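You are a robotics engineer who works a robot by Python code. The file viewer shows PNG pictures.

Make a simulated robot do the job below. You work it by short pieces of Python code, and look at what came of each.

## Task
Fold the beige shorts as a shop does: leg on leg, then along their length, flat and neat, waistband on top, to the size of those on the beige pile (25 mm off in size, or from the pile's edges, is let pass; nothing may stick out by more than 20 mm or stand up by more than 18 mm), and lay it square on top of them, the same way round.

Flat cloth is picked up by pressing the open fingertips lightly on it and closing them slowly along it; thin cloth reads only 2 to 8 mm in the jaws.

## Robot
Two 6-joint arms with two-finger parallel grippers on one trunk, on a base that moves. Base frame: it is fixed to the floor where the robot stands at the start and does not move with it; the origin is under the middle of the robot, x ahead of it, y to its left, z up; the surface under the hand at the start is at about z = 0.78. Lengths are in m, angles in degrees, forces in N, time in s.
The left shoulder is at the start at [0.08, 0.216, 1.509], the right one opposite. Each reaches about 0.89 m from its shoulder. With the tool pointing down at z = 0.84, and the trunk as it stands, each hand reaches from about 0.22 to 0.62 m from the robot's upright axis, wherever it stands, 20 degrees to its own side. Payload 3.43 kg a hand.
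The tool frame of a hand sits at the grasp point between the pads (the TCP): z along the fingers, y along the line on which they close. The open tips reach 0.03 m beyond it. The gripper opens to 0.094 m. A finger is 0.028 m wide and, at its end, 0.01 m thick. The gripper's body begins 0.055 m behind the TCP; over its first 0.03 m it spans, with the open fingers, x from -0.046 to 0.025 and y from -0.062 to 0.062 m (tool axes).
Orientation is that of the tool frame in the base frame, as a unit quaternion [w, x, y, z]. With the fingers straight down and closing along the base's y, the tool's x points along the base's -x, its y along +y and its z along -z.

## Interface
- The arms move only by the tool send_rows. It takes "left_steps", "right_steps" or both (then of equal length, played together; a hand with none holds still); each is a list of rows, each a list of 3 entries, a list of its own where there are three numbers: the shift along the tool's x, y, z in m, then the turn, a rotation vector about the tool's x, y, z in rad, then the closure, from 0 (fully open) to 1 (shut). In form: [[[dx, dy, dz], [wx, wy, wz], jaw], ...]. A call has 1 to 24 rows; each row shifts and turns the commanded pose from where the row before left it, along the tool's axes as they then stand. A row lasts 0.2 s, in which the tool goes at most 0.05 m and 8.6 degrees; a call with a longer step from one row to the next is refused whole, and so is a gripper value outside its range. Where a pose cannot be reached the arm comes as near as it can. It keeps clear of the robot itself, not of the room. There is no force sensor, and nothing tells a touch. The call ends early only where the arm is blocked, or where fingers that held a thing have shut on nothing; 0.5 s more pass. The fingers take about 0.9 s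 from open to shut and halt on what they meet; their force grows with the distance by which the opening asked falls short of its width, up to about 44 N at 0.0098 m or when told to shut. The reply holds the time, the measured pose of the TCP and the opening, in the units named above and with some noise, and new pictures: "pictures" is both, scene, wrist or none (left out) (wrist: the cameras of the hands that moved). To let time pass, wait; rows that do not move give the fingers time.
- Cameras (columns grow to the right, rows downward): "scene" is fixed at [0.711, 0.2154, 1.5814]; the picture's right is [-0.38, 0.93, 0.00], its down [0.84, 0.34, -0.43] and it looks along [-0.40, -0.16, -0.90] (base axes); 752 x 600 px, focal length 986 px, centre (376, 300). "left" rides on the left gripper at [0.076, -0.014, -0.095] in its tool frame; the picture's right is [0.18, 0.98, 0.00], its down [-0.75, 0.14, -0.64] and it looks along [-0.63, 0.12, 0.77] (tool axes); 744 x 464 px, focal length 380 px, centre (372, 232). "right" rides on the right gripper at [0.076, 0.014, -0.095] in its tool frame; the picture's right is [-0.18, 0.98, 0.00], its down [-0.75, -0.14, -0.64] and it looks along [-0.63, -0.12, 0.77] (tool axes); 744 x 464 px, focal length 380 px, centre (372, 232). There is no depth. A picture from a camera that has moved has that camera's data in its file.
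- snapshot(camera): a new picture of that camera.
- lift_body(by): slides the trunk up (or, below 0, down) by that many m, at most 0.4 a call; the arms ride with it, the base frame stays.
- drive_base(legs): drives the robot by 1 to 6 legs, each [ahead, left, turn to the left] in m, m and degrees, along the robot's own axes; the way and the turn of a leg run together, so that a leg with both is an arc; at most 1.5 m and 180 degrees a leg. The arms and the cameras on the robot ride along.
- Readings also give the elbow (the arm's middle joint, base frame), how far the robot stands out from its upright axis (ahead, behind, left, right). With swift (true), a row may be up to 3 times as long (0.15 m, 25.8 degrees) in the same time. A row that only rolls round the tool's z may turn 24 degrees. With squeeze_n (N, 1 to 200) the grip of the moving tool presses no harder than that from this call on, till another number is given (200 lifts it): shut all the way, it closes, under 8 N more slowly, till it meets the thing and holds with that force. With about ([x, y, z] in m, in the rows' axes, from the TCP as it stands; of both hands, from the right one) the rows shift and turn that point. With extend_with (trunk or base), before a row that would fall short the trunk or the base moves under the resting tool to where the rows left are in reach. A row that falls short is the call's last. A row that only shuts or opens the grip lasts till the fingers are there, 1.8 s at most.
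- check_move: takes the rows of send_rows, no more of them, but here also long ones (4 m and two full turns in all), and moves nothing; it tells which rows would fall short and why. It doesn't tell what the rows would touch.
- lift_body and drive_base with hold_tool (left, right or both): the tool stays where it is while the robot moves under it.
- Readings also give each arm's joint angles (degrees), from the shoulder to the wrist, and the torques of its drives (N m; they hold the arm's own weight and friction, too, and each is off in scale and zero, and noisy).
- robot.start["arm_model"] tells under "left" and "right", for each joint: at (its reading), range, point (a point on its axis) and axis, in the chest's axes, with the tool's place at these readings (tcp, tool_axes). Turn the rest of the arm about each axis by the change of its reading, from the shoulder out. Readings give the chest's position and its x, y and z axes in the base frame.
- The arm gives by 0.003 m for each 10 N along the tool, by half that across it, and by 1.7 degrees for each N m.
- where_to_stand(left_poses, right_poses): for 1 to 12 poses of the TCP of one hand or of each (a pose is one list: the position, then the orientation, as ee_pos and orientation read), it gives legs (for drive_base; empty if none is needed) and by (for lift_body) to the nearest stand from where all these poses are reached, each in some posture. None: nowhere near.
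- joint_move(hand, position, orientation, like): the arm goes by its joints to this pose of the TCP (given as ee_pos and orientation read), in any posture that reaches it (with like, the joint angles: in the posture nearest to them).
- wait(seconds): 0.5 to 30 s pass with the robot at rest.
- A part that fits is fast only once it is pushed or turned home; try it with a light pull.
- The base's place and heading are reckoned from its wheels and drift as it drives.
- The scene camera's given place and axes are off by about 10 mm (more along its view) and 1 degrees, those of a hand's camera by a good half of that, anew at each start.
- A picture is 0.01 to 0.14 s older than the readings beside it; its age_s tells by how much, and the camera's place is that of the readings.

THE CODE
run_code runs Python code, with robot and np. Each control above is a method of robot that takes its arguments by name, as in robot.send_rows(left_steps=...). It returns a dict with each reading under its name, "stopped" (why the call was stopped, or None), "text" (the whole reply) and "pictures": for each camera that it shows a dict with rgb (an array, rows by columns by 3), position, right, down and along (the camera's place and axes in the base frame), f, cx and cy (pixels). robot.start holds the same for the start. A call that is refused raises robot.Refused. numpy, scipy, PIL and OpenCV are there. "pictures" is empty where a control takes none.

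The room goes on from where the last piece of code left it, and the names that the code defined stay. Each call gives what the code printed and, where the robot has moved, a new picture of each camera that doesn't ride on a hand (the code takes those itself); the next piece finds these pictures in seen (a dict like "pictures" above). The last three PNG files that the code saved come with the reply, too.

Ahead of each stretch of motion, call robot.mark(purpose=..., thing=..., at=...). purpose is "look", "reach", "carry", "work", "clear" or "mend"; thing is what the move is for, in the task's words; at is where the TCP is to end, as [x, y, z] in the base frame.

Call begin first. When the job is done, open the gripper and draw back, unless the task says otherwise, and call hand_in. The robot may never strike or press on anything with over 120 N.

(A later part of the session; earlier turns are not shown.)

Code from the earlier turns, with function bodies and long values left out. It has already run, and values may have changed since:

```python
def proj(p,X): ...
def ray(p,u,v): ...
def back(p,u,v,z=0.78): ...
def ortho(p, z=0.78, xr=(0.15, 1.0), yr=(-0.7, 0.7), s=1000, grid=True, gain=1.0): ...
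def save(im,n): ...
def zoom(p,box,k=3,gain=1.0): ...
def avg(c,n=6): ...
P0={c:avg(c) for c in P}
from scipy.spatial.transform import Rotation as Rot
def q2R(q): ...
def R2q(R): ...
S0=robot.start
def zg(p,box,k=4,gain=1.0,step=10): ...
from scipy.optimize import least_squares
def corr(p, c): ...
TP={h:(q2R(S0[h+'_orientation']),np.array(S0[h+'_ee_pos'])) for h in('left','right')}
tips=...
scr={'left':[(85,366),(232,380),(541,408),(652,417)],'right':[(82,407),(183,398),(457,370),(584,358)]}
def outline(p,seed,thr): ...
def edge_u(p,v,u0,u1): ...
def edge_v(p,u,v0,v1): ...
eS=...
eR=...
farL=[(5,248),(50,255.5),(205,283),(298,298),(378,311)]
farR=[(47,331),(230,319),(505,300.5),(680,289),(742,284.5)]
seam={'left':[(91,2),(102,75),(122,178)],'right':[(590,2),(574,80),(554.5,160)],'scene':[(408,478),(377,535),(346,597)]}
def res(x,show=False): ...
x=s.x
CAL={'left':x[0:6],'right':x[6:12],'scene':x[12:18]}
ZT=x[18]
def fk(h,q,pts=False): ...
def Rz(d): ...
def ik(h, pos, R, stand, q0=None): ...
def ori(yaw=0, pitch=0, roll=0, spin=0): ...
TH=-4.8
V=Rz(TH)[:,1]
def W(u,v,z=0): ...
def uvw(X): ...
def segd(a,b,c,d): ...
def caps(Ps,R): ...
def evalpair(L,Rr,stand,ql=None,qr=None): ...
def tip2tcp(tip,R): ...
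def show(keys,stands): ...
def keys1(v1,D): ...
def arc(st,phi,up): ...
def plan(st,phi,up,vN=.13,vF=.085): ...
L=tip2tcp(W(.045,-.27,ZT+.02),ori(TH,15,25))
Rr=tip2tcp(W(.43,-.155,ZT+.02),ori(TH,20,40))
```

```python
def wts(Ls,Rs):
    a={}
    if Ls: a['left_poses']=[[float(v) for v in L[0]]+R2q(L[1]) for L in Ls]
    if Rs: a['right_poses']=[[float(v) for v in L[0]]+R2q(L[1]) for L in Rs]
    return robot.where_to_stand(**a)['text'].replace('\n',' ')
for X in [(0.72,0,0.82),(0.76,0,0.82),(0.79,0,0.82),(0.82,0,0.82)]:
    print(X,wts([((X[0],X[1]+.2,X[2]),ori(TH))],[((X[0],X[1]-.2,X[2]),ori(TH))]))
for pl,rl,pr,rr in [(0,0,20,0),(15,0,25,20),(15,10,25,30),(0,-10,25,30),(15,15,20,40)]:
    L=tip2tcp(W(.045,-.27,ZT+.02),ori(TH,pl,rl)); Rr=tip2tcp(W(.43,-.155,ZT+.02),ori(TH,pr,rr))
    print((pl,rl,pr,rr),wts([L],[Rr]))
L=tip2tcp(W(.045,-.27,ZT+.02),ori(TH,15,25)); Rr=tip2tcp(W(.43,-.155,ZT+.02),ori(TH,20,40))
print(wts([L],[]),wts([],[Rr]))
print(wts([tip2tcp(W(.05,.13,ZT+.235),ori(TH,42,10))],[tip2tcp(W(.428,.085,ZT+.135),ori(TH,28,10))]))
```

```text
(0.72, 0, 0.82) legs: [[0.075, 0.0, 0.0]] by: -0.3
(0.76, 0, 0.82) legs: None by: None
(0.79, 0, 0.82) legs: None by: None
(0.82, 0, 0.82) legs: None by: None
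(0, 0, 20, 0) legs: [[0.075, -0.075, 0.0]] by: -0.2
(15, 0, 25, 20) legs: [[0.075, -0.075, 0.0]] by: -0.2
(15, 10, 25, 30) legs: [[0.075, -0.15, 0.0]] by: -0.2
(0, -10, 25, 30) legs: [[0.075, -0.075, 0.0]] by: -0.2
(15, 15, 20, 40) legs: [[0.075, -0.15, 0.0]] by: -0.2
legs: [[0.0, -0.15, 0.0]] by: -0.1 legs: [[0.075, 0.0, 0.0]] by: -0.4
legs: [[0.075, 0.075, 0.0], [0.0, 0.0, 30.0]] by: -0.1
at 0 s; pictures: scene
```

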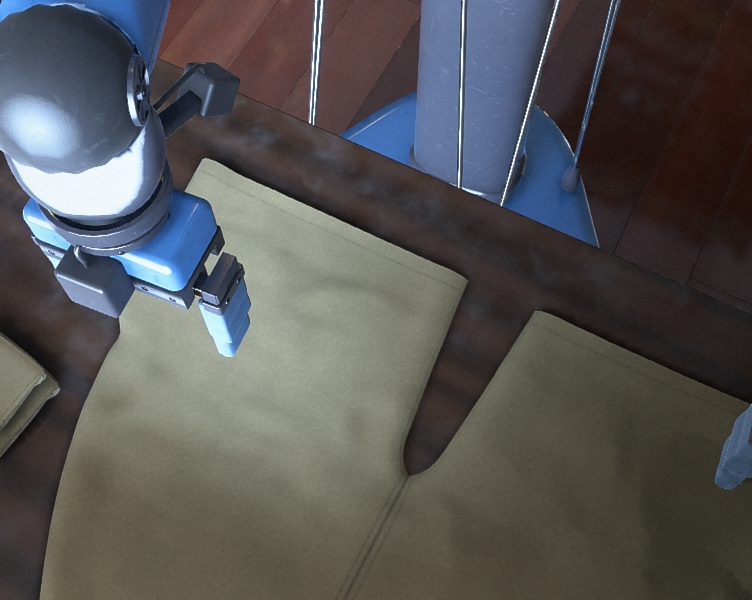

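```python
def plan(st,D,vN=.135,vF=.125,hN=.225,hF=.115,pN=42,pF=32):
    st=np.array(st); sb=st.copy(); sb[:2]-=D*V[:2]; mv=lambda P:(P[0]-D*V,P[1])
    k0=(tip2tcp(W(.045,.293,ZT),ori(TH)),tip2tcp(W(.44,.178,ZT),ori(TH,pF)))
    k1=(tip2tcp(W(.045,.245,ZT+.13),ori(TH,20,8)),tip2tcp(W(.44,.155,ZT+.06),ori(TH,pF,5)))
    k2=(tip2tcp(W(.052,vN,ZT+hN),ori(TH,pN,5)),tip2tcp(W(.438,vF,ZT+hF),ori(TH,30,10)))
    k3=(mv(k2[0]),mv(k2[1]))
    k4=(tip2tcp(W(.045,-.23,ZT+.135),ori(TH,28,12)),tip2tcp(W(.44,-.135,ZT+.07),ori(TH,28,25)))
    k5=(tip2tcp(W(.045,-.275,ZT+.02),ori(TH,22,18)),tip2tcp(W(.44,-.16,ZT+.02),ori(TH,25,35)))
    for s in (st,sb):
        c=s[:2]-.09*Rz(s[2])[:2,0]; print(s,'disc to edge',round(.234+.084*c[1]-c[0],3))
    show([k0,k1,k2,k3,k4,k5],[st]*3+[sb]*3)
plan((.05,.02,32,1.28),.25)
plan((.05,.0,36,1.28),.24)
plan((.05,.02,36,1.31),.25,pN=38,hN=.21)
plan((.05,.0,40,1.29),.24,pN=40)
```

```text
[ 0.05  0.02 32.    1.28] disc to edge 0.258
[ 0.0291 -0.2291 32.      1.28  ] disc to edge 0.258
eL 0.000 eR 0.000 gap 0.176 [  -5.   16.   94.    0. -110.  -32.] [-13.  51.  27. -28. -60.  60.] elb [0.12 0.31 0.94] [0.45 0.1  1.08]
eL 0.000 eR 0.000 gap 0.178 [  -9.    9.  128.    3. -115.  -28.] [-11.  40.  60. -21. -75.  50.] elb [0.09 0.28 0.93] [0.42 0.05 1.02]
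eL 0.009 eR 0.000 gap 0.147 [ -21.    4.  147.    7. -110.  -12.] [ -7.  36.  77. -14. -85.  44.] elb [0.06 0.26 0.92] [0.42 0.03 1.01]
eL 0.009 eR 0.000 gap 0.147 [ -21.    4.  147.    7. -110.  -12.] [ -7.  36.  77. -14. -85.  44.] elb [0.04 0.01 0.92] [ 0.4  -0.22  1.01]
eL 0.000 eR 0.000 gap 0.059 [ -53.   -1.  137.  -19. -110.    3.] [ -1.  28.  81.   0. -71.  44.] elb [ 0.01 -0.02  0.92] [ 0.38 -0.26  0.98]
eL 0.000 eR 0.000 gap 0.035 [ -64.   -2.  116.  -26. -100.   16.] [  5.  22.  78.  15. -60.  37.] elb [ 0.   -0.02  0.92] [ 0.36 -0.29  0.96]
[ 0.05  0.   36.    1.28] disc to edge 0.252
[ 0.0299 -0.2392 36.      1.28  ] disc to edge 0.252
eL 0.000 eR 0.000 gap 0.178 [  -7.   20.   88.    0. -108.  -34.] [-10.  50.  29. -28. -61.  61.] elb [0.13 0.3  0.95] [0.45 0.09 1.08]
eL 0.000 eR 0.000 gap 0.182 [ -11.   12.  123.    4. -114.  -30.] [ -8.  39.  61. -21. -75.  51.] elb [0.09 0.27 0.93] [0.43 0.05 1.02]
eL 0.000 eR 0.000 gap 0.153 [ -21.    5.  145.   10. -109.  -15.] [ -4.  35.  78. -14. -85.  45.] elb [0.06 0.24 0.92] [0.42 0.03 1.01]
eL 0.000 eR 0.000 gap 0.153 [ -21.    5.  145.   10. -109.  -15.] [ -4.  35.  78. -14. -85.  45.] elb [0.04 0.   0.92] [ 0.4  -0.21  1.01]
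eL 0.000 eR 0.000 gap 0.062 [ -54.    1.  135.  -18. -109.    0.] [  3.  26.  83.   0. -72.  45.] elb [ 0.01 -0.03  0.92] [ 0.38 -0.26  0.97]
eL 0.000 eR 0.000 gap 0.037 [-65.  -2. 115. -25. -98.  13.] [  9.  20.  81.  14. -61.  37.] elb [-0.01 -0.03  0.92] [ 0.36 -0.29  0.95]
[ 0.05  0.02 36.    1.31] disc to edge 0.254
[ 0.0291 -0.2291 36.      1.31  ] disc to edge 0.254
eL 0.000 eR 0.000 gap 0.176 [  -9.   18.   86.    0. -104.  -31.] [ -9.  48.  28. -29. -57.  62.] elb [0.12 0.31 0.98] [0.45 0.1  1.1 ]
eL 0.000 eR 0.000 gap 0.179 [ -13.    8.  122.    2. -108.  -28.] [ -6.  36.  61. -21. -72.  51.] elb [0.07 0.27 0.96] [0.42 0.06 1.04]
eL 0.000 eR 0.000 gap 0.142 [ -26.    1.  142.    5. -104.  -13.] [ -2.  32.  79. -14. -82.  44.] elb [0.03 0.25 0.95] [0.42 0.03 1.02]
eL 0.000 eR 0.000 gap 0.142 [ -26.    1.  142.    5. -104.  -13.] [ -2.  32.  79. -14. -82.  44.] elb [ 0.01 -0.    0.95] [ 0.39 -0.22  1.02]
eL 0.000 eR 0.000 gap 0.055 [ -56.   -2.  131.  -18. -104.    4.] [  4.  24.  81.   1. -68.  44.] elb [-0.01 -0.02  0.95] [ 0.37 -0.26  1.  ]
eL 0.000 eR 0.000 gap 0.032 [-66.  -2. 110. -25. -94.  17.] [ 10.  19.  77.  16. -57.  35.] elb [-0.01 -0.02  0.95] [ 0.36 -0.29  0.98]
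[ 0.05  0.   40.    1.29] disc to edge 0.248
[ 0.0299 -0.2392 40.      1.29  ] disc to edge 0.248
eL 0.000 eR 0.000 gap 0.177 [ -12.   22.   83.    0. -105.  -33.] [ -6.  45.  38. -27. -64.  59.] elb [0.12 0.3  0.97] [0.45 0.09 1.06]
eL 0.000 eR 0.000 gap 0.180 [ -15.   13.  119.    4. -111.  -29.] [ -3.  36.  65. -21. -76.  50.] elb [0.08 0.27 0.95] [0.43 0.05 1.02]
eL 0.000 eR 0.000 gap 0.151 [ -25.    7.  141.    9. -109.  -15.] [  1.  32.  82. -14. -86.  45.] elb [0.05 0.24 0.94] [0.42 0.03 1.  ]
eL 0.000 eR 0.000 gap 0.151 [ -25.    7.  141.    9. -109.  -15.] [  1.  32.  82. -14. -86.  45.] elb [ 0.03 -0.    0.94] [ 0.4  -0.21  1.  ]
eL 0.000 eR 0.000 gap 0.057 [ -56.    2.  132.  -16. -107.   -0.] [  7.  23.  86.   1. -72.  44.] elb [-0.   -0.04  0.93] [ 0.38 -0.26  0.97]
eL 0.000 eR 0.000 gap 0.031 [-67.  -0. 112. -24. -96.  13.] [ 14.  18.  83.  15. -61.  36.] elb [-0.02 -0.04  0.93] [ 0.36 -0.29  0.96]
at 0 s; pictures: none, as the robot has not moved
```

```python
from scipy.spatial.transform import Slerp, RotationSpline
from scipy.interpolate import PchipInterpolator
ST=dict(S0)
def pose(h): return (np.array(ST[h+'_ee_pos']),q2R(ST[h+'_orientation']))
def torows(P,seq,jaws):
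    rows=[]; p,R=P
    for (p2,R2),j in zip(seq,jaws):
        rows.append([[float(v) for v in R.T@(p2-p)],[float(v) for v in Rot.from_matrix(R.T@R2).as_rotvec()],float(j)]); p,R=p2,R2
    return rows
def tochest(P,st,now=(0,0,0,1.5084)):
    Rr=Rz(now[2]-st[2]); return (Rr@(P[0]-np.array([st[0],st[1],st[3]]))+np.array([now[0],now[1],now[3]]),Rr@P[1])
SA=np.array([.05,.01,36,1.30]); D=.245; SB=SA.copy(); SB[:2]-=D*V[:2]
k0=(tip2tcp(W(.045,.293,ZT),ori(TH)),tip2tcp(W(.44,.178,ZT),ori(TH,32)))
k1=(tip2tcp(W(.045,.245,ZT+.13),ori(TH,20,8)),tip2tcp(W(.44,.155,ZT+.06),ori(TH,32,5)))
k2=(tip2tcp(W(.052,.135,ZT+.225),ori(TH,39,5)),tip2tcp(W(.438,.125,ZT+.115),ori(TH,30,10)))
k4=(tip2tcp(W(.045,-.23,ZT+.135),ori(TH,28,12)),tip2tcp(W(.44,-.135,ZT+.07),ori(TH,28,25)))
k5=(tip2tcp(W(.045,-.275,ZT+.02),ori(TH,22,18)),tip2tcp(W(.44,-.16,ZT+.02),ori(TH,25,35)))
ks=[k0,k1,k2,k4,k5]; sts=[SA]*3+[SB]*2
Ls=[tochest(k[0],s) for k,s in zip(ks,sts)]; Rs=[tochest(k[1],s) for k,s in zip(ks,sts)]
print([l[0] for l in Ls],[l[0] for l in Rs])
r=robot.check_move(left_steps=torows(pose('left'),Ls,[0]*5),right_steps=torows(pose('right'),Rs,[0]*5)); print(r['text'])
```

```text
[array([0.5418, 0.1486, 1.0209]), array([0.5001, 0.116 , 1.1488]), array([0.4283, 0.0352, 1.2392]), array([ 0.3459, -0.0569,  1.1518]), array([ 0.3166, -0.0951,  1.0374])] [array([ 0.7536, -0.1862,  1.0164]), array([ 0.7372, -0.2053,  1.0763]), array([ 0.7152, -0.229 ,  1.1315]), array([ 0.7033, -0.2473,  1.0849]), array([ 0.6851, -0.2705,  1.0332])]
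left hand would fall short: row 5 (row 5: the arm would meet the robot's body; short by 0.066 m and 5.0 degrees; no clear posture reaches the last pose from here; it does with the base -0.071 m ahead and -0.071 to the left; it does with the tool turned by [-13.0, 0.0, -7.0] degrees about the base axes; with extend_with the robot looks for a place from which the rows are in reach)
at 0 s; pictures: scene
```

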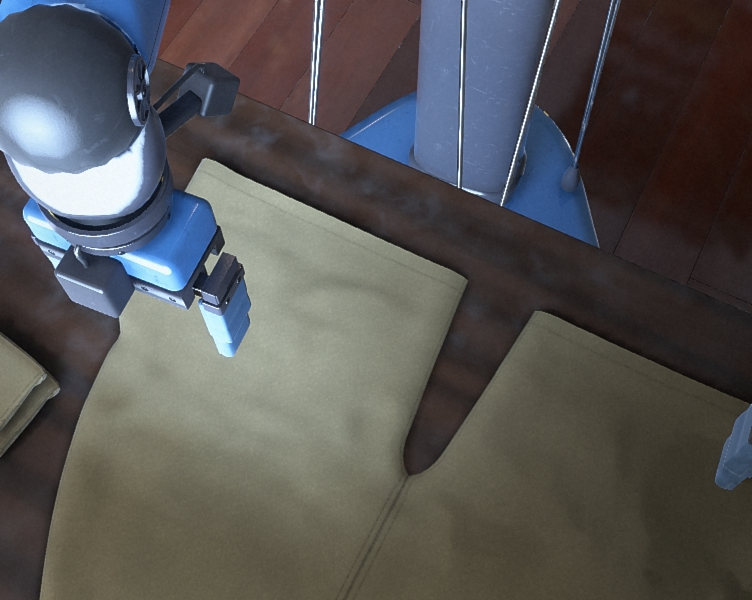

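```python
def trial(SA,D,pl,rl,pr=25,rr=35,vN=-.275):
    SA=np.array(SA); SB=SA.copy(); SB[:2]-=D*V[:2]
    k4=(tip2tcp(W(.045,-.23,ZT+.135),ori(TH,26,rl*.6)),tip2tcp(W(.44,-.135,ZT+.07),ori(TH,28,25)))
    k5=(tip2tcp(W(.045,vN,ZT+.02),ori(TH,pl,rl)),tip2tcp(W(.44,-.16,ZT+.02),ori(TH,pr,rr)))
    k6=(tip2tcp(W(.045,vN-.05,ZT+.015),ori(TH,pl,0)),tip2tcp(W(.44,-.21,ZT+.015),ori(TH,pr,15)))
    ks=[k0,k1,k2,k4,k5,k6]; sts=[SA]*3+[SB]*3
    Ls=[tochest(k[0],s) for k,s in zip(ks,sts)]; Rs=[tochest(k[1],s) for k,s in zip(ks,sts)]
    r=robot.check_move(left_steps=torows(pose('left'),Ls,[0]*6),right_steps=torows(pose('right'),Rs,[0]*6)); print(SA,D,pl,rl,r['text'][:170])
for a in [((.05,.01,36,1.30),.245,10,5),((.05,.01,36,1.30),.27,10,10),((.05,-.01,36,1.28),.27,15,15),((.05,-.01,33,1.27),.27,10,15),((.05,.0,33,1.27),.27,5,18),((.05,-.01,36,1.28),.28,10,20),((.05,-.01,36,1.28),.32,15,25)]: trial(*a)
```

```text
[ 0.05  0.01 36.    1.3 ] 0.245 10 5 left hand would fall short: row 6 (row 6: the arm would meet the robot's body; short by 0.031 m and 4.0 degrees; no clear posture reaches the last pose from here; it does
[ 0.05  0.01 36.    1.3 ] 0.27 10 10 every row is in reach
[ 0.05 -0.01 36.    1.28] 0.27 15 15 every row is in reach
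[ 0.05 -0.01 33.    1.27] 0.27 10 15 left hand would fall short: row 3 (row 3: joint 5 at its end (1 is at the shoulder); short by 0.143 m and 19.0 degrees; no clear posture reaches the last pose from here; 
[ 0.05  0.   33.    1.27] 0.27 5 18 left hand would fall short: row 2, 3 (row 2: joint 5 at its end (1 is at the shoulder); short by 0.014 m and 1.0 degrees; no clear posture reaches the last pose from here
[ 0.05 -0.01 36.    1.28] 0.28 10 20 every row is in reach
[ 0.05 -0.01 36.    1.28] 0.32 15 25 every row is in reach
at 0 s; pictures: scene
```

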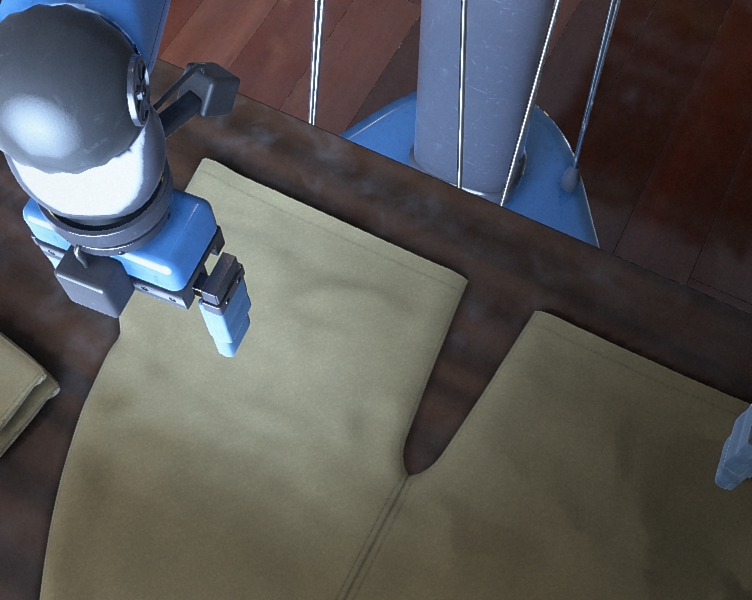

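```python
CMD={h:pose(h) for h in('left','right')}; JAW={'left':0.,'right':0.}; LOG=[]
def upd(r,resync=()):
    for k,v in r.items():
        if k not in('pictures',) and v is not None: ST[k]=v
    for h in resync: CMD[h]=pose(h)
    LOG.append({k:v for k,v in r.items() if k!='pictures'})
def stand(): return np.r_[ST['robot x, y, heading'],ST['chest position'][2]]
def jaw(w): return float(np.clip(1-w/0.094,0,1))
def curve(P0_,keys,ts):
    ps=np.array([P0_[0]]+[k[0] for k in keys]); Rs=Rot.from_matrix([P0_[1]]+[k[1] for k in keys])
    f=PchipInterpolator(ts,ps); rv=(Rs*Rs[0].inv()).as_rotvec(); g=PchipInterpolator(ts,rv)
    return lambda t:(f(t),(Rot.from_rotvec(g(t))*Rs[0]).as_matrix())
def mk(n,left=None,right=None,jl=None,jr=None,ts=None,ease=.6):
    s=np.arange(1,n+1)/n; s=(1-ease)*s+ease*(s*s*(3-2*s)); out={}
    for h,keys,j in(('left',left,jl),('right',right,jr)):
        if keys is None and j is None: continue
        if keys is None: keys=[CMD[h]]
        t=np.linspace(0,1,len(keys)+1) if (ts is None or len(ts)!=len(keys)+1) else ts
        c=curve(CMD[h],keys,t); seq=[c(v) for v in s]
        js=[JAW[h]]*n if j is None else (list(np.linspace(JAW[h],j,n+1)[1:]) if np.isscalar(j) else list(j))
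        out[h]=(torows(CMD[h],seq,js),seq,js)
    return out
def info(m):
    for h,(rows,seq,js) in m.items(): print(h,len(rows),'max step',round(max(np.linalg.norm(r[0]) for r in rows),4),round(max(np.degrees(np.linalg.norm(r[1])) for r in rows),1))
def chk(m):
    info(m); t=robot.check_move(**{h+'_steps':m[h][0] for h in m})['text']; print(t); return 'every row is in reach' in t
def err(h):
    p,R=pose(h); return (p-CMD[h][0])*1000,np.degrees(Rot.from_matrix(R@CMD[h][1].T).as_rotvec())
def rep():
    print('t',ST['time'],'stand',stand())
    for h in('left','right'):
        p,R=pose(h); e=err(h); print(h,'tip uvz',uvw(p+.03*R[:,2]),'err mm',e[0].round(1),'deg',e[1].round(1),'w',ST[h+'_width'],'q',ST[h+'_joint angles'],'tq',ST[h+'_joint torques'])
def go(m,quiet=False,**kw):
    r=robot.send_rows(**{h+'_steps':m[h][0] for h in m},**kw); upd(r)
    for h in m: CMD[h]=m[h][1][-1]; JAW[h]=float(m[h][2][-1])
    if r['stopped']:
        print('STOPPED',r['stopped']); print(r['text'])
        for h in m: CMD[h]=pose(h)
    if not quiet: rep()
    return r
def cam(c,n=4): return corr(avg(c,n),CAL[c])
SA=np.array([.05,-.005,36,1.29]); DZ=1.29-1.5084
hovL=tip2tcp(W(.055,.255,ZT+.055-DZ),ori(TH,16)); hovR=tip2tcp(W(.41,.165,ZT+.06),ori(TH,32))
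hovR0=tochest(hovR,SA,stand())
print(hovL[0],hovR0[0])
for st in [(0,0,0,1.5084),(.025,0,18,1.5084),(.05,-.005,36,1.5084)]: print(ik('left',*hovL,st)[:2])
m=mk(9,[hovL],[hovR0],jl=jaw(.05),jr=jaw(.055)); chk(m)
```

```text
[0.3996 0.4106 1.0848] [ 0.7295 -0.1631  1.0864]
(array([  37.1611,    0.6227,    0.    ,  121.0151,   11.2505, -109.2733,  -37.0825]), np.float64(3.604725450061323e-14))
(array([  13.0004,    5.0614,    0.    ,  115.7365,    9.7299, -107.4867,  -31.7833]), np.float64(5.504334469054327e-11))
(array([  -6.7447,   11.9257,    0.    ,  106.7696,    9.2038, -105.1616,  -30.585 ]), np.float64(3.8232261297891796e-13))
left 9 max step 0.0167 2.4
right 9 max step 0.0354 7.4
every row is in reach
at 0 s; pictures: scene
```

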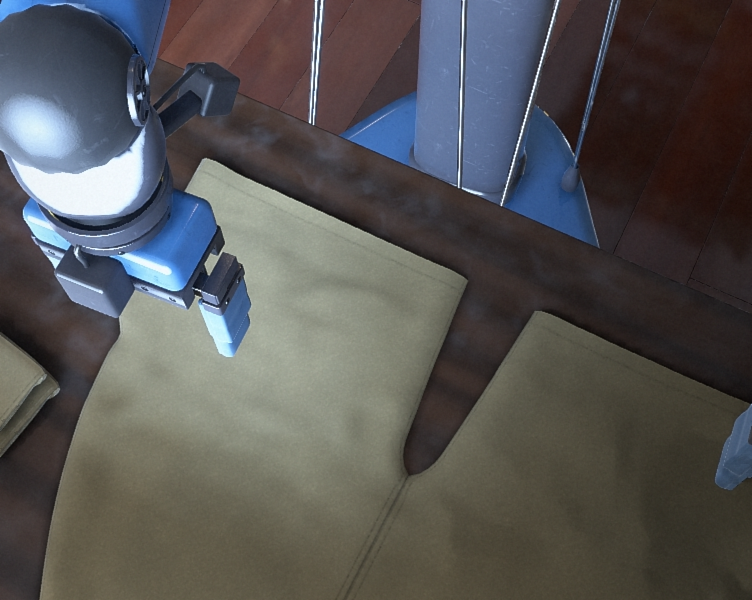

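```python
robot.mark(purpose='reach',thing='beige shorts: hem and waistband corners of the left leg',at=[float(v) for v in W(.05,.293,ZT+.03)])
midR=(np.array([0.60,-0.085,1.055]),ori(-38,3))
m=mk(7,[hovL],[midR],jl=jaw(.05))
if chk(m):
    go(m)
    P1={c:avg(c) for c in('left','right','scene')}; ST1=dict(ST)
    Q1={c:corr(P1[c],CAL[c]) for c in P1}
    save(zoom(P1['right'],(0,0,744,464),2,1.1),'r1.png'); save(ortho(Q1['right'],z=.806,xr=(.4,.95),yr=(-.65,0),s=1600,gain=1.1),'o_right.png'); save(zoom(P1['left'],(0,0,744,464),1.5,1.5),'l1.png')
```

```text
left 7 max step 0.0214 3.0
right 7 max step 0.017 7.0
every row is in reach
t 1.9 stand [-0.0015  0.0025 -0.1     1.5084]
left tip uvz [0.0553 0.2545 1.0561] err mm [ 0.2 -0.4  0.1] deg [-0.1  0.   0. ] w 0.0502 q [37.2, 0.6, 0.0, 121.1, 11.3, -109.3, -36.9] tq [-0.81, 10.26, -1.27, 5.88, -0.25, 0.16, 0.03]
right tip uvz [ 0.2885 -0.2233  1.0249] err mm [-0.7 -0.2 -0.1] deg [-0.1  0.1 -0.2] w 0.094 q [-15.1, 29.9, 0.0, 75.1, -2.6, -103.3, 52.6] tq [-0.16, 17.14, 0.0, 6.71, -0.04, -0.02, 0.08]
at 2 s; pictures: scene, r1.png, o_right.png, l1.png
```

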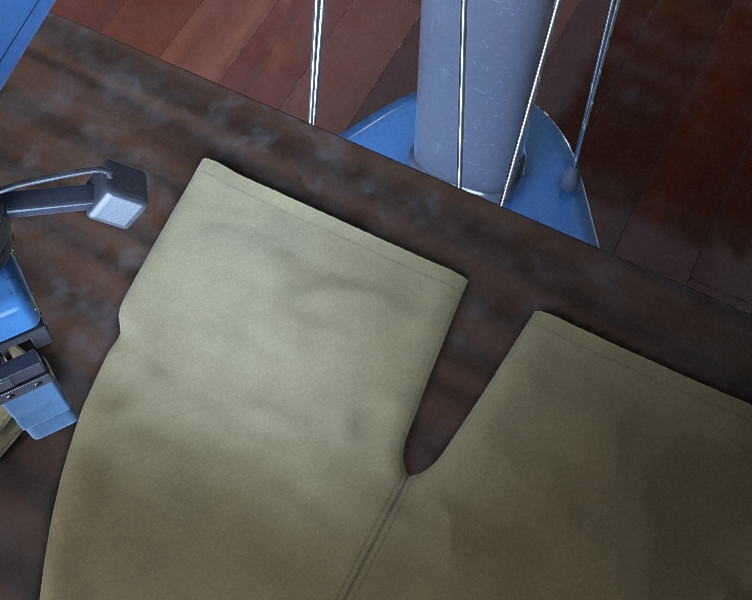

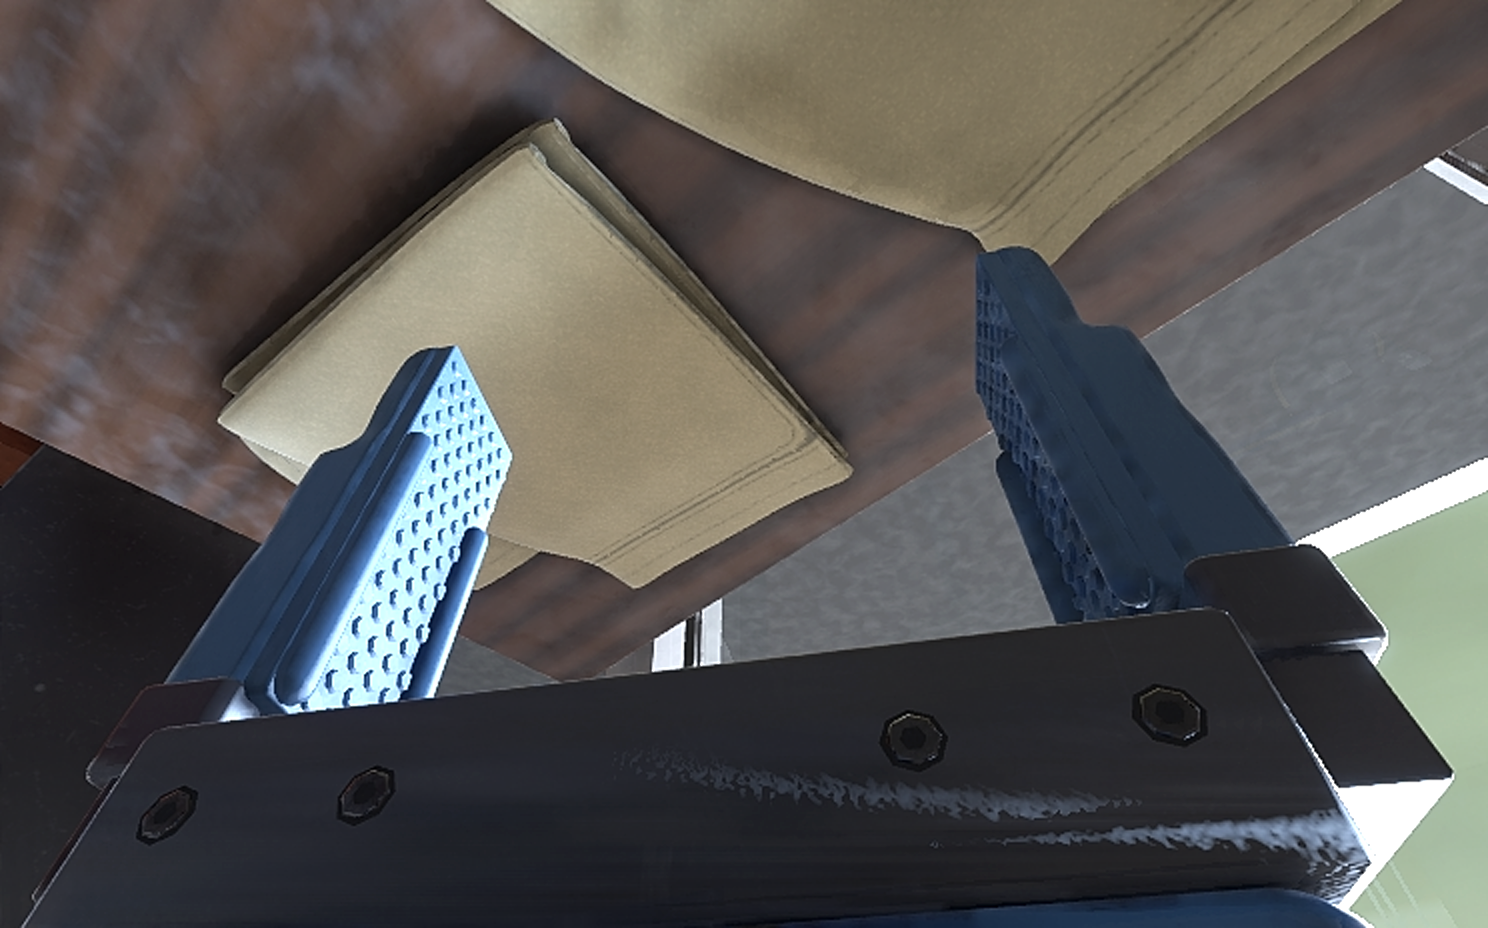

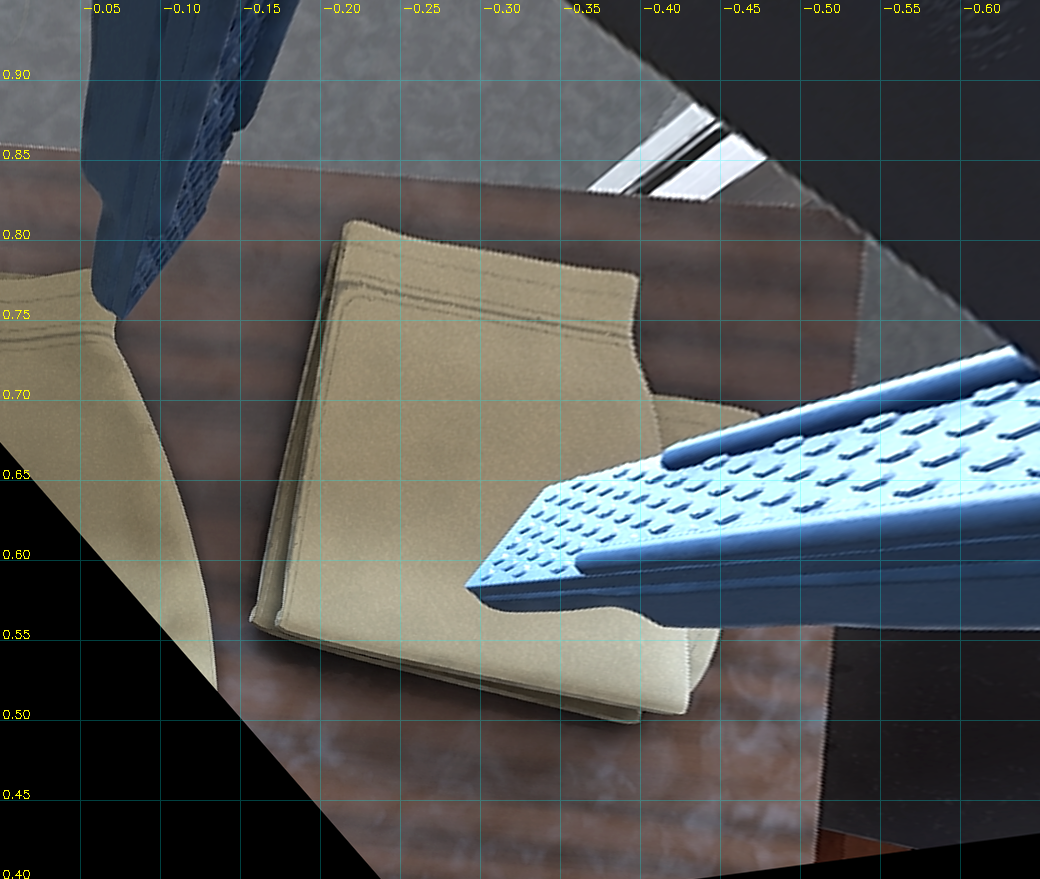

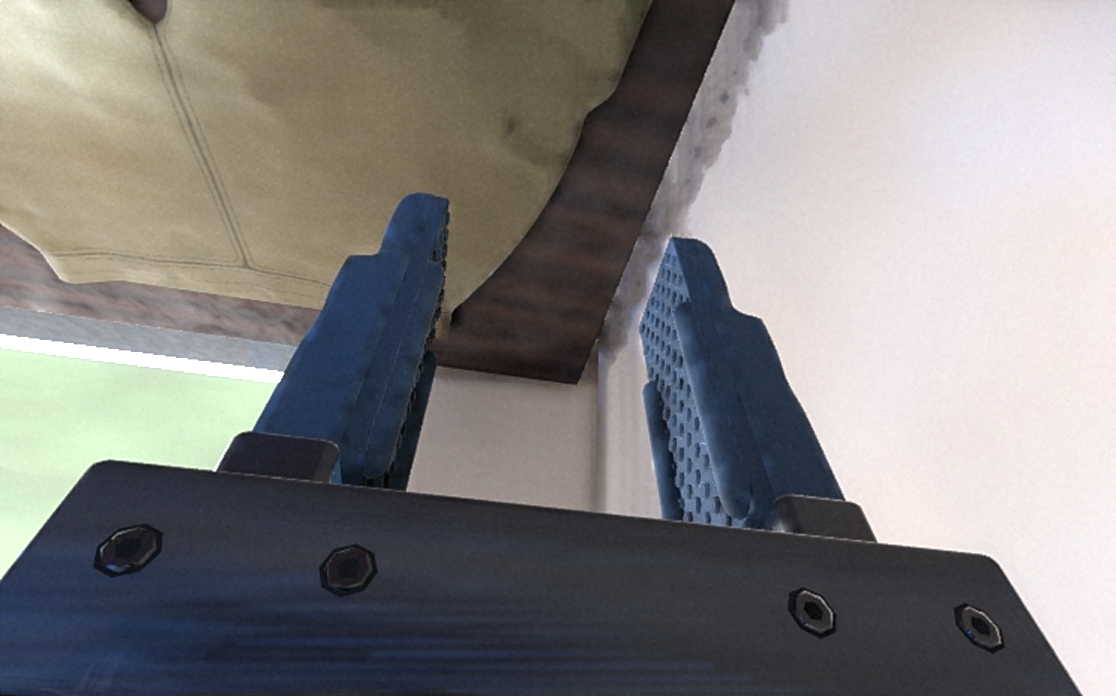

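```python
save(zg(P1['right'],(95,45,445,310),4,1.25),'z1.png')
save(zg(P1['left'],(0,0,440,290),3,1.6),'z2.png')
save(zg(P0['right'],(0,80,290,320),4,1.25),'z3.png')
```

```text
at 2 s; pictures: z1.png, z2.png, z3.png
```

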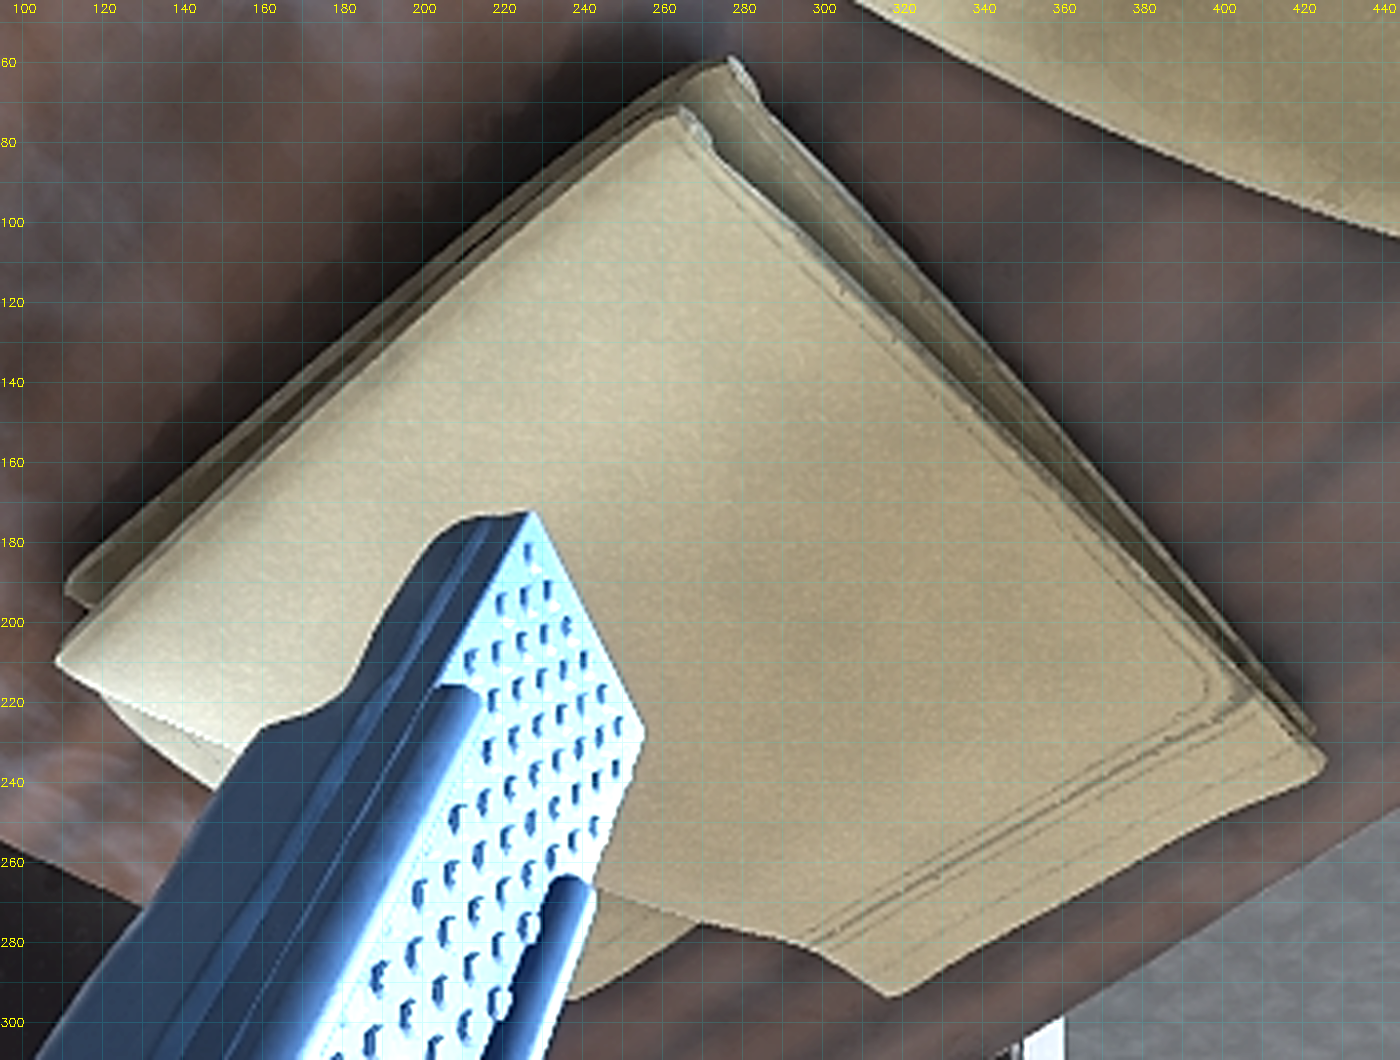

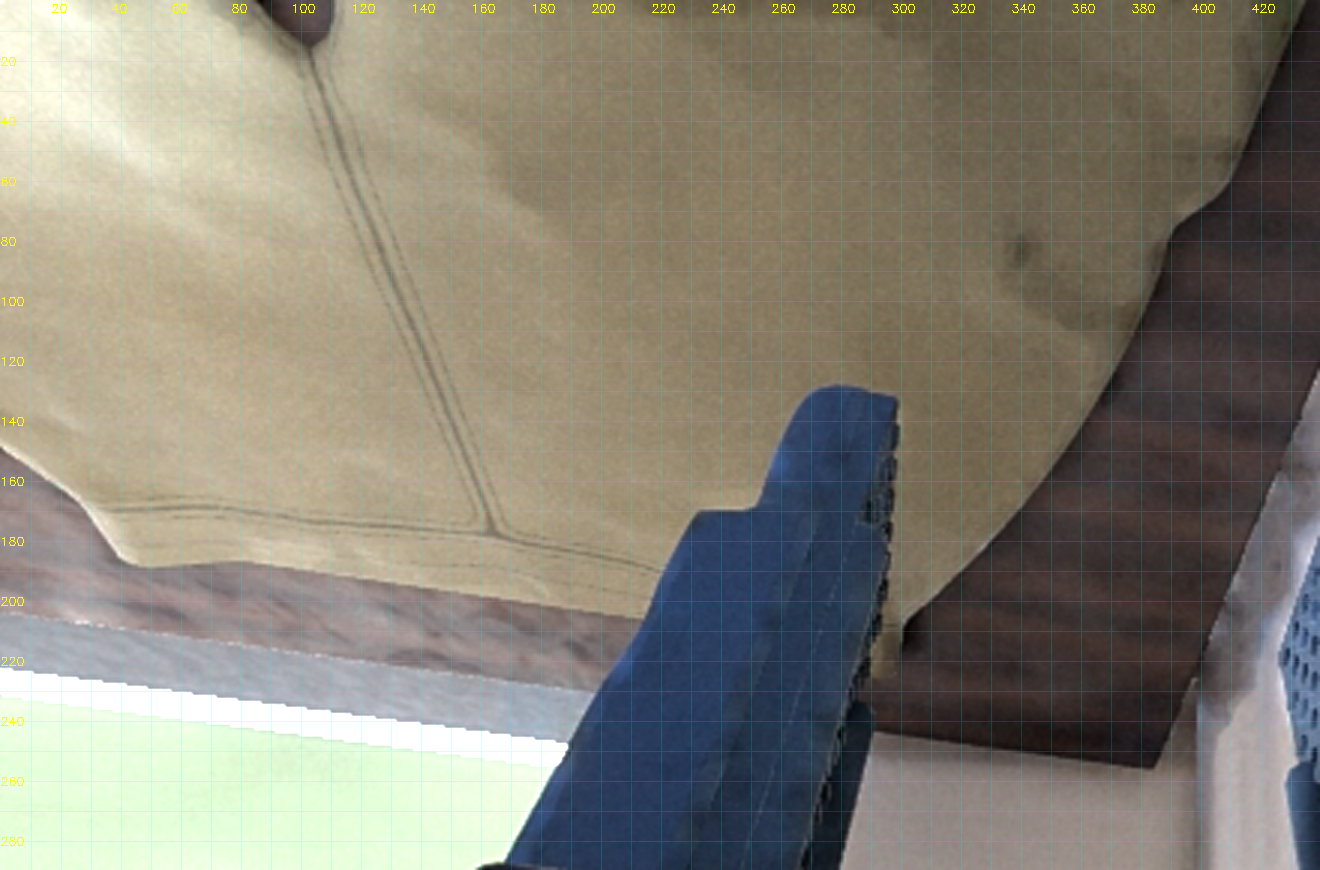

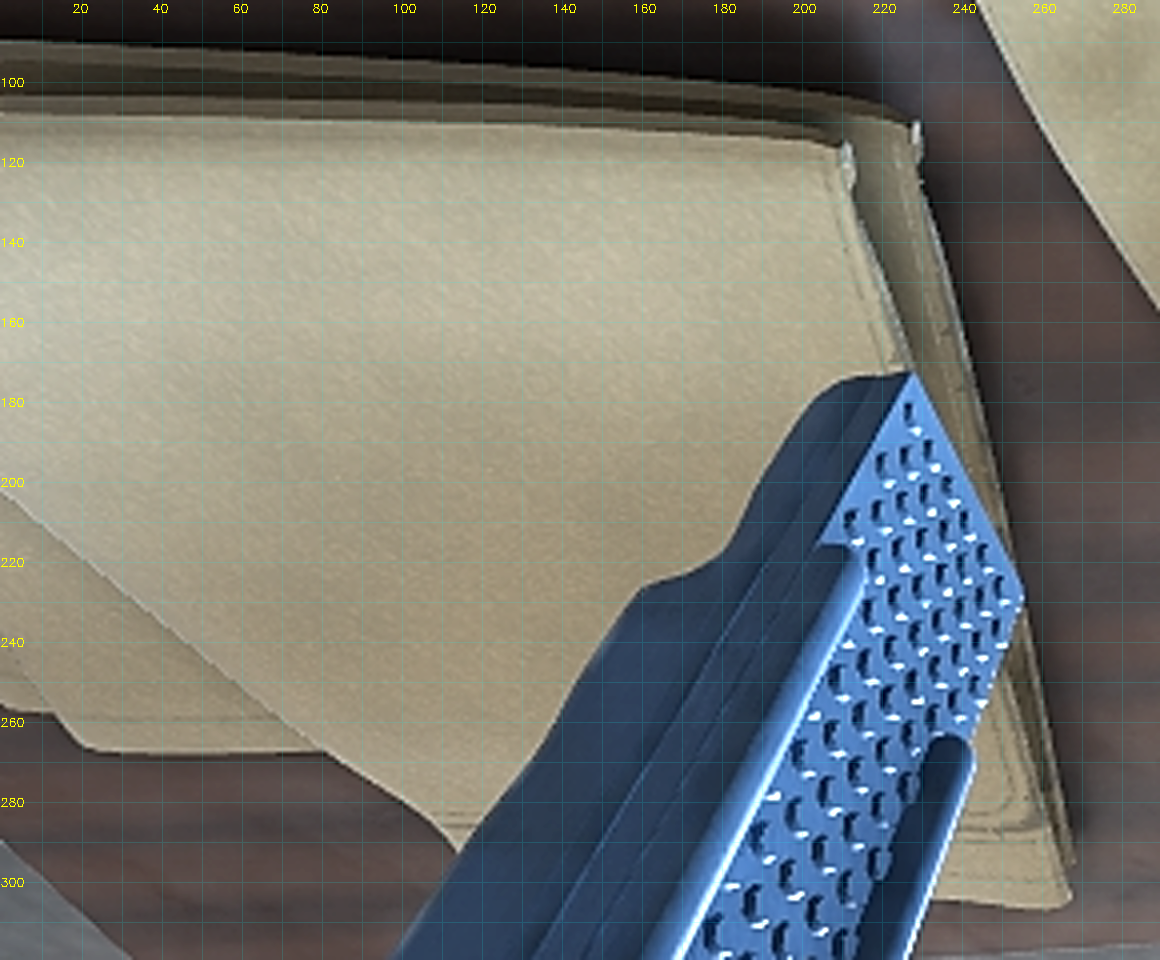

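```python
PIC={'l0':('left',P0['left']),'r0':('right',P0['right']),'s':('scene',P0['scene']),'l1':('left',P1['left']),'r1':('right',P1['right'])}
obs={'pNL':{'s':(45.3,374.2),'r0':(210.8,115.8),'r1':(265,72)},'bNL':{'s':(58.2,387.8),'r0':(228.3,110.8),'r1':(277.5,59.3)},
 'wL':{'l0':(278,262.5),'r0':(707,250.5),'l1':(295.5,225)},'wLs':{'l0':(285,239.5),'r0':(720,220.5)},
 'pFL':{'r0':(267,304.5),'r1':(426,235.5)},'pSeamR':{'r0':(110,286),'r1':(297,280.5)},'pSeamL':{'r0':(257.5,285),'r1':(405,218)},
 'crotch':{'s':(409,475),'l1':(103,15.5)},'junc':{'l0':(125.5,193.5),'l1':(163,177)},'tFL':{'l0':(378,311),'l1':(384,255.5)},
 'wRs':{'r0':(367,246),'l1':(32,170),'r1':(489,119)}}
def tri(o,C):
    A=np.zeros((3,3));b=np.zeros(3)
    for k,uv in o.items():
        p=corr(PIC[k][1],C[PIC[k][0]]); d=ray(p,*uv); d/=np.linalg.norm(d); M=np.eye(3)-np.outer(d,d); A+=M; b+=M@p['position']
    return np.linalg.solve(A,b)
far={'l0':farL,'r0':farR,'l1':[(2,204),(100,217),(195,229.5),(292,243.5),(384,255.5)],'r1':[(365,297),(444,247),(570,168),(740,64.5)]}
def res2(x,show=False):
    C={'left':x[0:6],'right':x[6:12],'scene':x[12:18]}; Q={k:corr(v[1],C[v[0]]) for k,v in PIC.items()}
    zt,xw,yh,zz,sx,sa,sb,sz,th=x[18:27]; pts=dict(zip(obs,x[27:].reshape(-1,3))); r=[]
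    for h,k in(('left','l0'),('right','r0')):
        r+=list(C[h][:3]/0.003)+list(C[h][3:]/np.radians(0.4)); R,t=TP[h]
        for (a,b),uv in tips[h].items(): r+=list((proj(Q[k],t+R@np.array([a*xw,b*yh,zz]))[0]-uv)/1.0)
        for y,uv in zip((-sa,-sb,sb,sa),scr[h]): r+=list((proj(Q[k],t+R@np.array([sx,y,sz]))[0]-uv)/1.5)
    r+=list(C['scene'][:3]/np.array([.008,.008,.014]))+list(C['scene'][3:]/np.radians(0.8))
    r+=[(xw-.014)/.001,(yh-.047)/.001,(zz-.03)/.001,(sx-.025)/.001,(zt-.78)/.01,(th-.005)/.003,(pts['tFL'][2]-zt)/.001,(pts['crotch'][2]-zt-.003)/.003,(pts['junc'][2]-zt-th)/.003]
    for n,o in obs.items():
        for c,uv in o.items(): r+=list((proj(Q[c],pts[n])[0]-uv)/1.5)
    R,t=TP['right']; r+=list((proj(Q['s'],t+R@np.array([-.013,.056,.029]))[0]-(232,355))/3)
    R,t=TP['left']; r+=list((proj(Q['s'],t+R@np.array([-.014,-.047,.03]))[0]-(731,489))/3)
    A=np.array([back(Q[k],*uv,zt) for k in far for uv in far[k]]); k=np.polyfit(A[:,1],A[:,0],1); r+=list((np.polyval(k,A[:,1])-A[:,0])/.002)
    B=np.array([back(Q[k],*uv,zt+th) for c,k in(('left','l0'),('right','r0'),('scene','s')) for uv in seam[c]]); k2=np.polyfit(B[:,0],B[:,1],1); r+=list((np.polyval(k2,B[:,0])-B[:,1])/.002)
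    a=np.array([back(Q['s'],*uv,zt+th*.6) for uv in eS]); b=np.array([back(Q['r0'],*uv,zt+th*.6) for uv in eR]); r+=list((np.interp(a[::3,0],b[:,0],b[:,1])-a[::3,1])/.0015)
    if show: print('far edge',k,'seam',k2)
    return np.array(r)
x0=np.r_[x[:27],np.ravel([tri(o,CAL) for o in obs.values()])]
s=least_squares(res2,x0,x_scale=0.01,loss='soft_l1'); x2=s.x
print(s.cost); print(x2[:18].reshape(3,6)); print(x2[18:27]); 
for n,X in zip(obs,x2[27:].reshape(-1,3)): print(n,X)
print(res2(x2,True).round(1)); print('sd',np.sqrt(np.diag(np.linalg.inv(s.jac.T@s.jac)))[:27])
CAL={'left':x2[0:6],'right':x2[6:12],'scene':x2[12:18]}; ZT=x2[18]
Q0={c:corr(P0[c],CAL[c]) for c in CAL}; Q1={c:corr(P1[c],CAL[c]) for c in CAL}
```

```text
16.96714552188595
[[ 0.0012 -0.0009  0.0057  0.0011 -0.0006  0.0045]
 [ 0.0039 -0.0014 -0.0002  0.0002 -0.0013  0.0032]
 [-0.0108  0.0099 -0.0143 -0.0008 -0.0124 -0.0049]]
[ 0.7802  0.0139  0.048   0.0295  0.0245  0.0395  0.0217 -0.0647  0.007 ]
pNL [ 0.5597 -0.1721  0.8068]
bNL [ 0.5631 -0.162   0.7923]
wL [0.8175 0.3122 0.8006]
wLs [0.7814 0.3186 0.7918]
pFL [ 0.8144 -0.219   0.8009]
pSeamR [ 0.736  -0.3877  0.8095]
pSeamL [ 0.7703 -0.2127  0.8069]
crotch [0.5162 0.1445 0.7823]
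junc [0.7463 0.1251 0.7869]
tFL [0.9213 0.47   0.7802]
wRs [ 0.76   -0.0749  0.7784]
far edge [0.082  0.8833] seam [-0.0838  0.1878]
[ 0.4 -0.3  1.9  0.2 -0.1  0.6  0.1 -0.3 -0.   1.  -0.2 -0.5 -0.5  1.2  0.1 -0.  -0.  -0.4  0.1 -0.3  0.1  0.5  1.3 -0.5 -0.1  0.  -0.2  0.5 -0.   0.3 -0.1
 -1.   0.4  0.5 -0.1 -2.2  0.5  0.3 -0.3 -0.3 -0.4  0.4  0.2 -0.1 -1.3  1.2 -1.  -0.1 -0.9 -0.3 -0.1  1.  -0.5 -0.5  0.   0.7  0.  -0.3 -0.1  0.1  0.1 -0.
  0.  -0.1  0.   0.3  0.1 -0.  -0.  -0.1  0.3  0.2  0.   0.   0.1 -0.2 -0.1  0.  -0.3  0.   0.2 -0.1  0.   0.1 -0.   0.1 -0.  -0.1  0.1  0.2 -0.1 -0.2  0.1
  0.  -0.1  0.   0.2 -0.7 -0.2  1.1  0.1 -0.2  0.1  0.2 -0.1  0.1  1.  -0.1 -3.   0.2 -0.1 -0.9  0.2  0.3  0.3  0.4  0.5 -1.  -0.2  0.4  0.6  0.2  0.1 -0.2
  0.1 -0.   0.3  0.8 -0.8 -0.1 -1.6 -0.3  0.8  0.1 -0.   0.8 -0.1  0.3 -0.5 -0.1 -0.5  0.2 -0.1 -0.2 -0.2 -0.2 -0.1  0.   0.2  0.2  0.1]
sd [0.0003 0.0008 0.0016 0.0031 0.0026 0.0019 0.0004 0.0008 0.0017 0.0034 0.0029 0.0022 0.0077 0.0047 0.005  0.0068 0.0096 0.0056 0.0028 0.0003 0.0006 0.0011
 0.0008 0.0008 0.0004 0.0013 0.0027]
at 2 s; pictures: none, as the robot has not moved
```

```python
def leg(target):
    st=stand(); dphi=target[2]-st[2]; d=Rz(-st[2]-dphi/2)[:2,:2]@(np.array(target[:2])-st[:2]); a=np.radians(dphi)/2
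    d=d/np.sinc(a/np.pi); return [float(d[0]),float(d[1]),float(dphi)]
robot.mark(purpose='reach',thing='beige shorts: hem and waistband corners of the left leg',at=[float(v) for v in W(.43,.178,ZT+.03)])
m=mk(6,None,[hovR0],jr=jaw(.055))
if chk(m):
    go(m)
    l=leg(SA); print(l)
    r=robot.drive_base(legs=[l],hold_tool='left'); upd(r,('left','right')); print(r['text']); rep()
```

```text
right 6 max step 0.0326 6.2
every row is in reach
t 3.6 stand [-0.0015  0.0025 -0.1     1.5084]
left tip uvz [0.0555 0.2547 1.0559] err mm [ 0.5 -0.3  0. ] deg [-0.   0.1  0.2] w 0.0502 q [37.1, 0.7, 0.0, 121.1, 11.2, -109.4, -36.8] tq [-0.53, 9.79, -1.05, 6.2, -0.1, 0.22, -0.06]
right tip uvz [ 0.4361 -0.2986  1.0614] err mm [-0.3 -0.2  0.5] deg [ 0.2 -0.   0.2] w 0.0553 q [-12.2, 39.8, 0.0, 58.2, -25.4, -78.6, 53.8] tq [0.21, 19.82, 0.11, 6.99, -0.42, 0.29, 0.15]
[0.04746307102281976, -0.02339157131447695, 36.1]
time: 9.2
left_ee_pos: [0.4058, 0.4055, 1.0852]
left_orientation: [0.137, 0.046, 0.989, -0.006]
left_width: 0.0502
left_joint angles: [-6.5, 12.0, 0.0, 106.8, 9.2, -105.5, -30.6]
left_joint torques: [-0.66, 13.79, -1.31, 6.11, -0.2, 0.23, 0.03]
left_elbow: [0.09, 0.269, 1.162]
right_ee_pos: [0.7414, 0.2808, 1.0866]
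right_orientation: [0.274, 0.046, 0.961, -0.012]
right_width: 0.0553
right_joint angles: [-12.2, 39.8, 0.0, 58.1, -25.4, -78.5, 53.8]
right_joint torques: [0.42, 20.09, -0.15, 6.95, -0.35, 0.27, 0.1]
right_elbow: [0.418, 0.055, 1.254]
trunk travel left (down, up): [-0.84, 0.0]
robot x, y, heading: [0.052, -0.0048, 35.3]
stands out: [0.77, 0.39, 0.38, 0.36]
chest position: [0.0523, -0.0076, 1.5084]
chest axes: [[0.8159, 0.5781, -0.0001], [-0.5781, 0.8159, 0.0003], [0.0002, -0.0002, 1.0]]
t 9.2 stand [ 0.052  -0.0048 35.3     1.5084]
left tip uvz [0.0615 0.2503 1.0563] err mm [0. 0. 0.] deg [0. 0. 0.] w 0.0502 q [-6.5, 12.0, 0.0, 106.8, 9.2, -105.5, -30.6] tq [-0.66, 13.79, -1.31, 6.11, -0.2, 0.23, 0.03]
right tip uvz [0.4141 0.1541 1.0611] err mm [0. 0. 0.] deg [0. 0. 0.] w 0.0553 q [-12.2, 39.8, 0.0, 58.1, -25.4, -78.5, 53.8] tq [0.42, 20.09, -0.15, 6.95, -0.35, 0.27, 0.1]
at 9 s; pictures: scene
```

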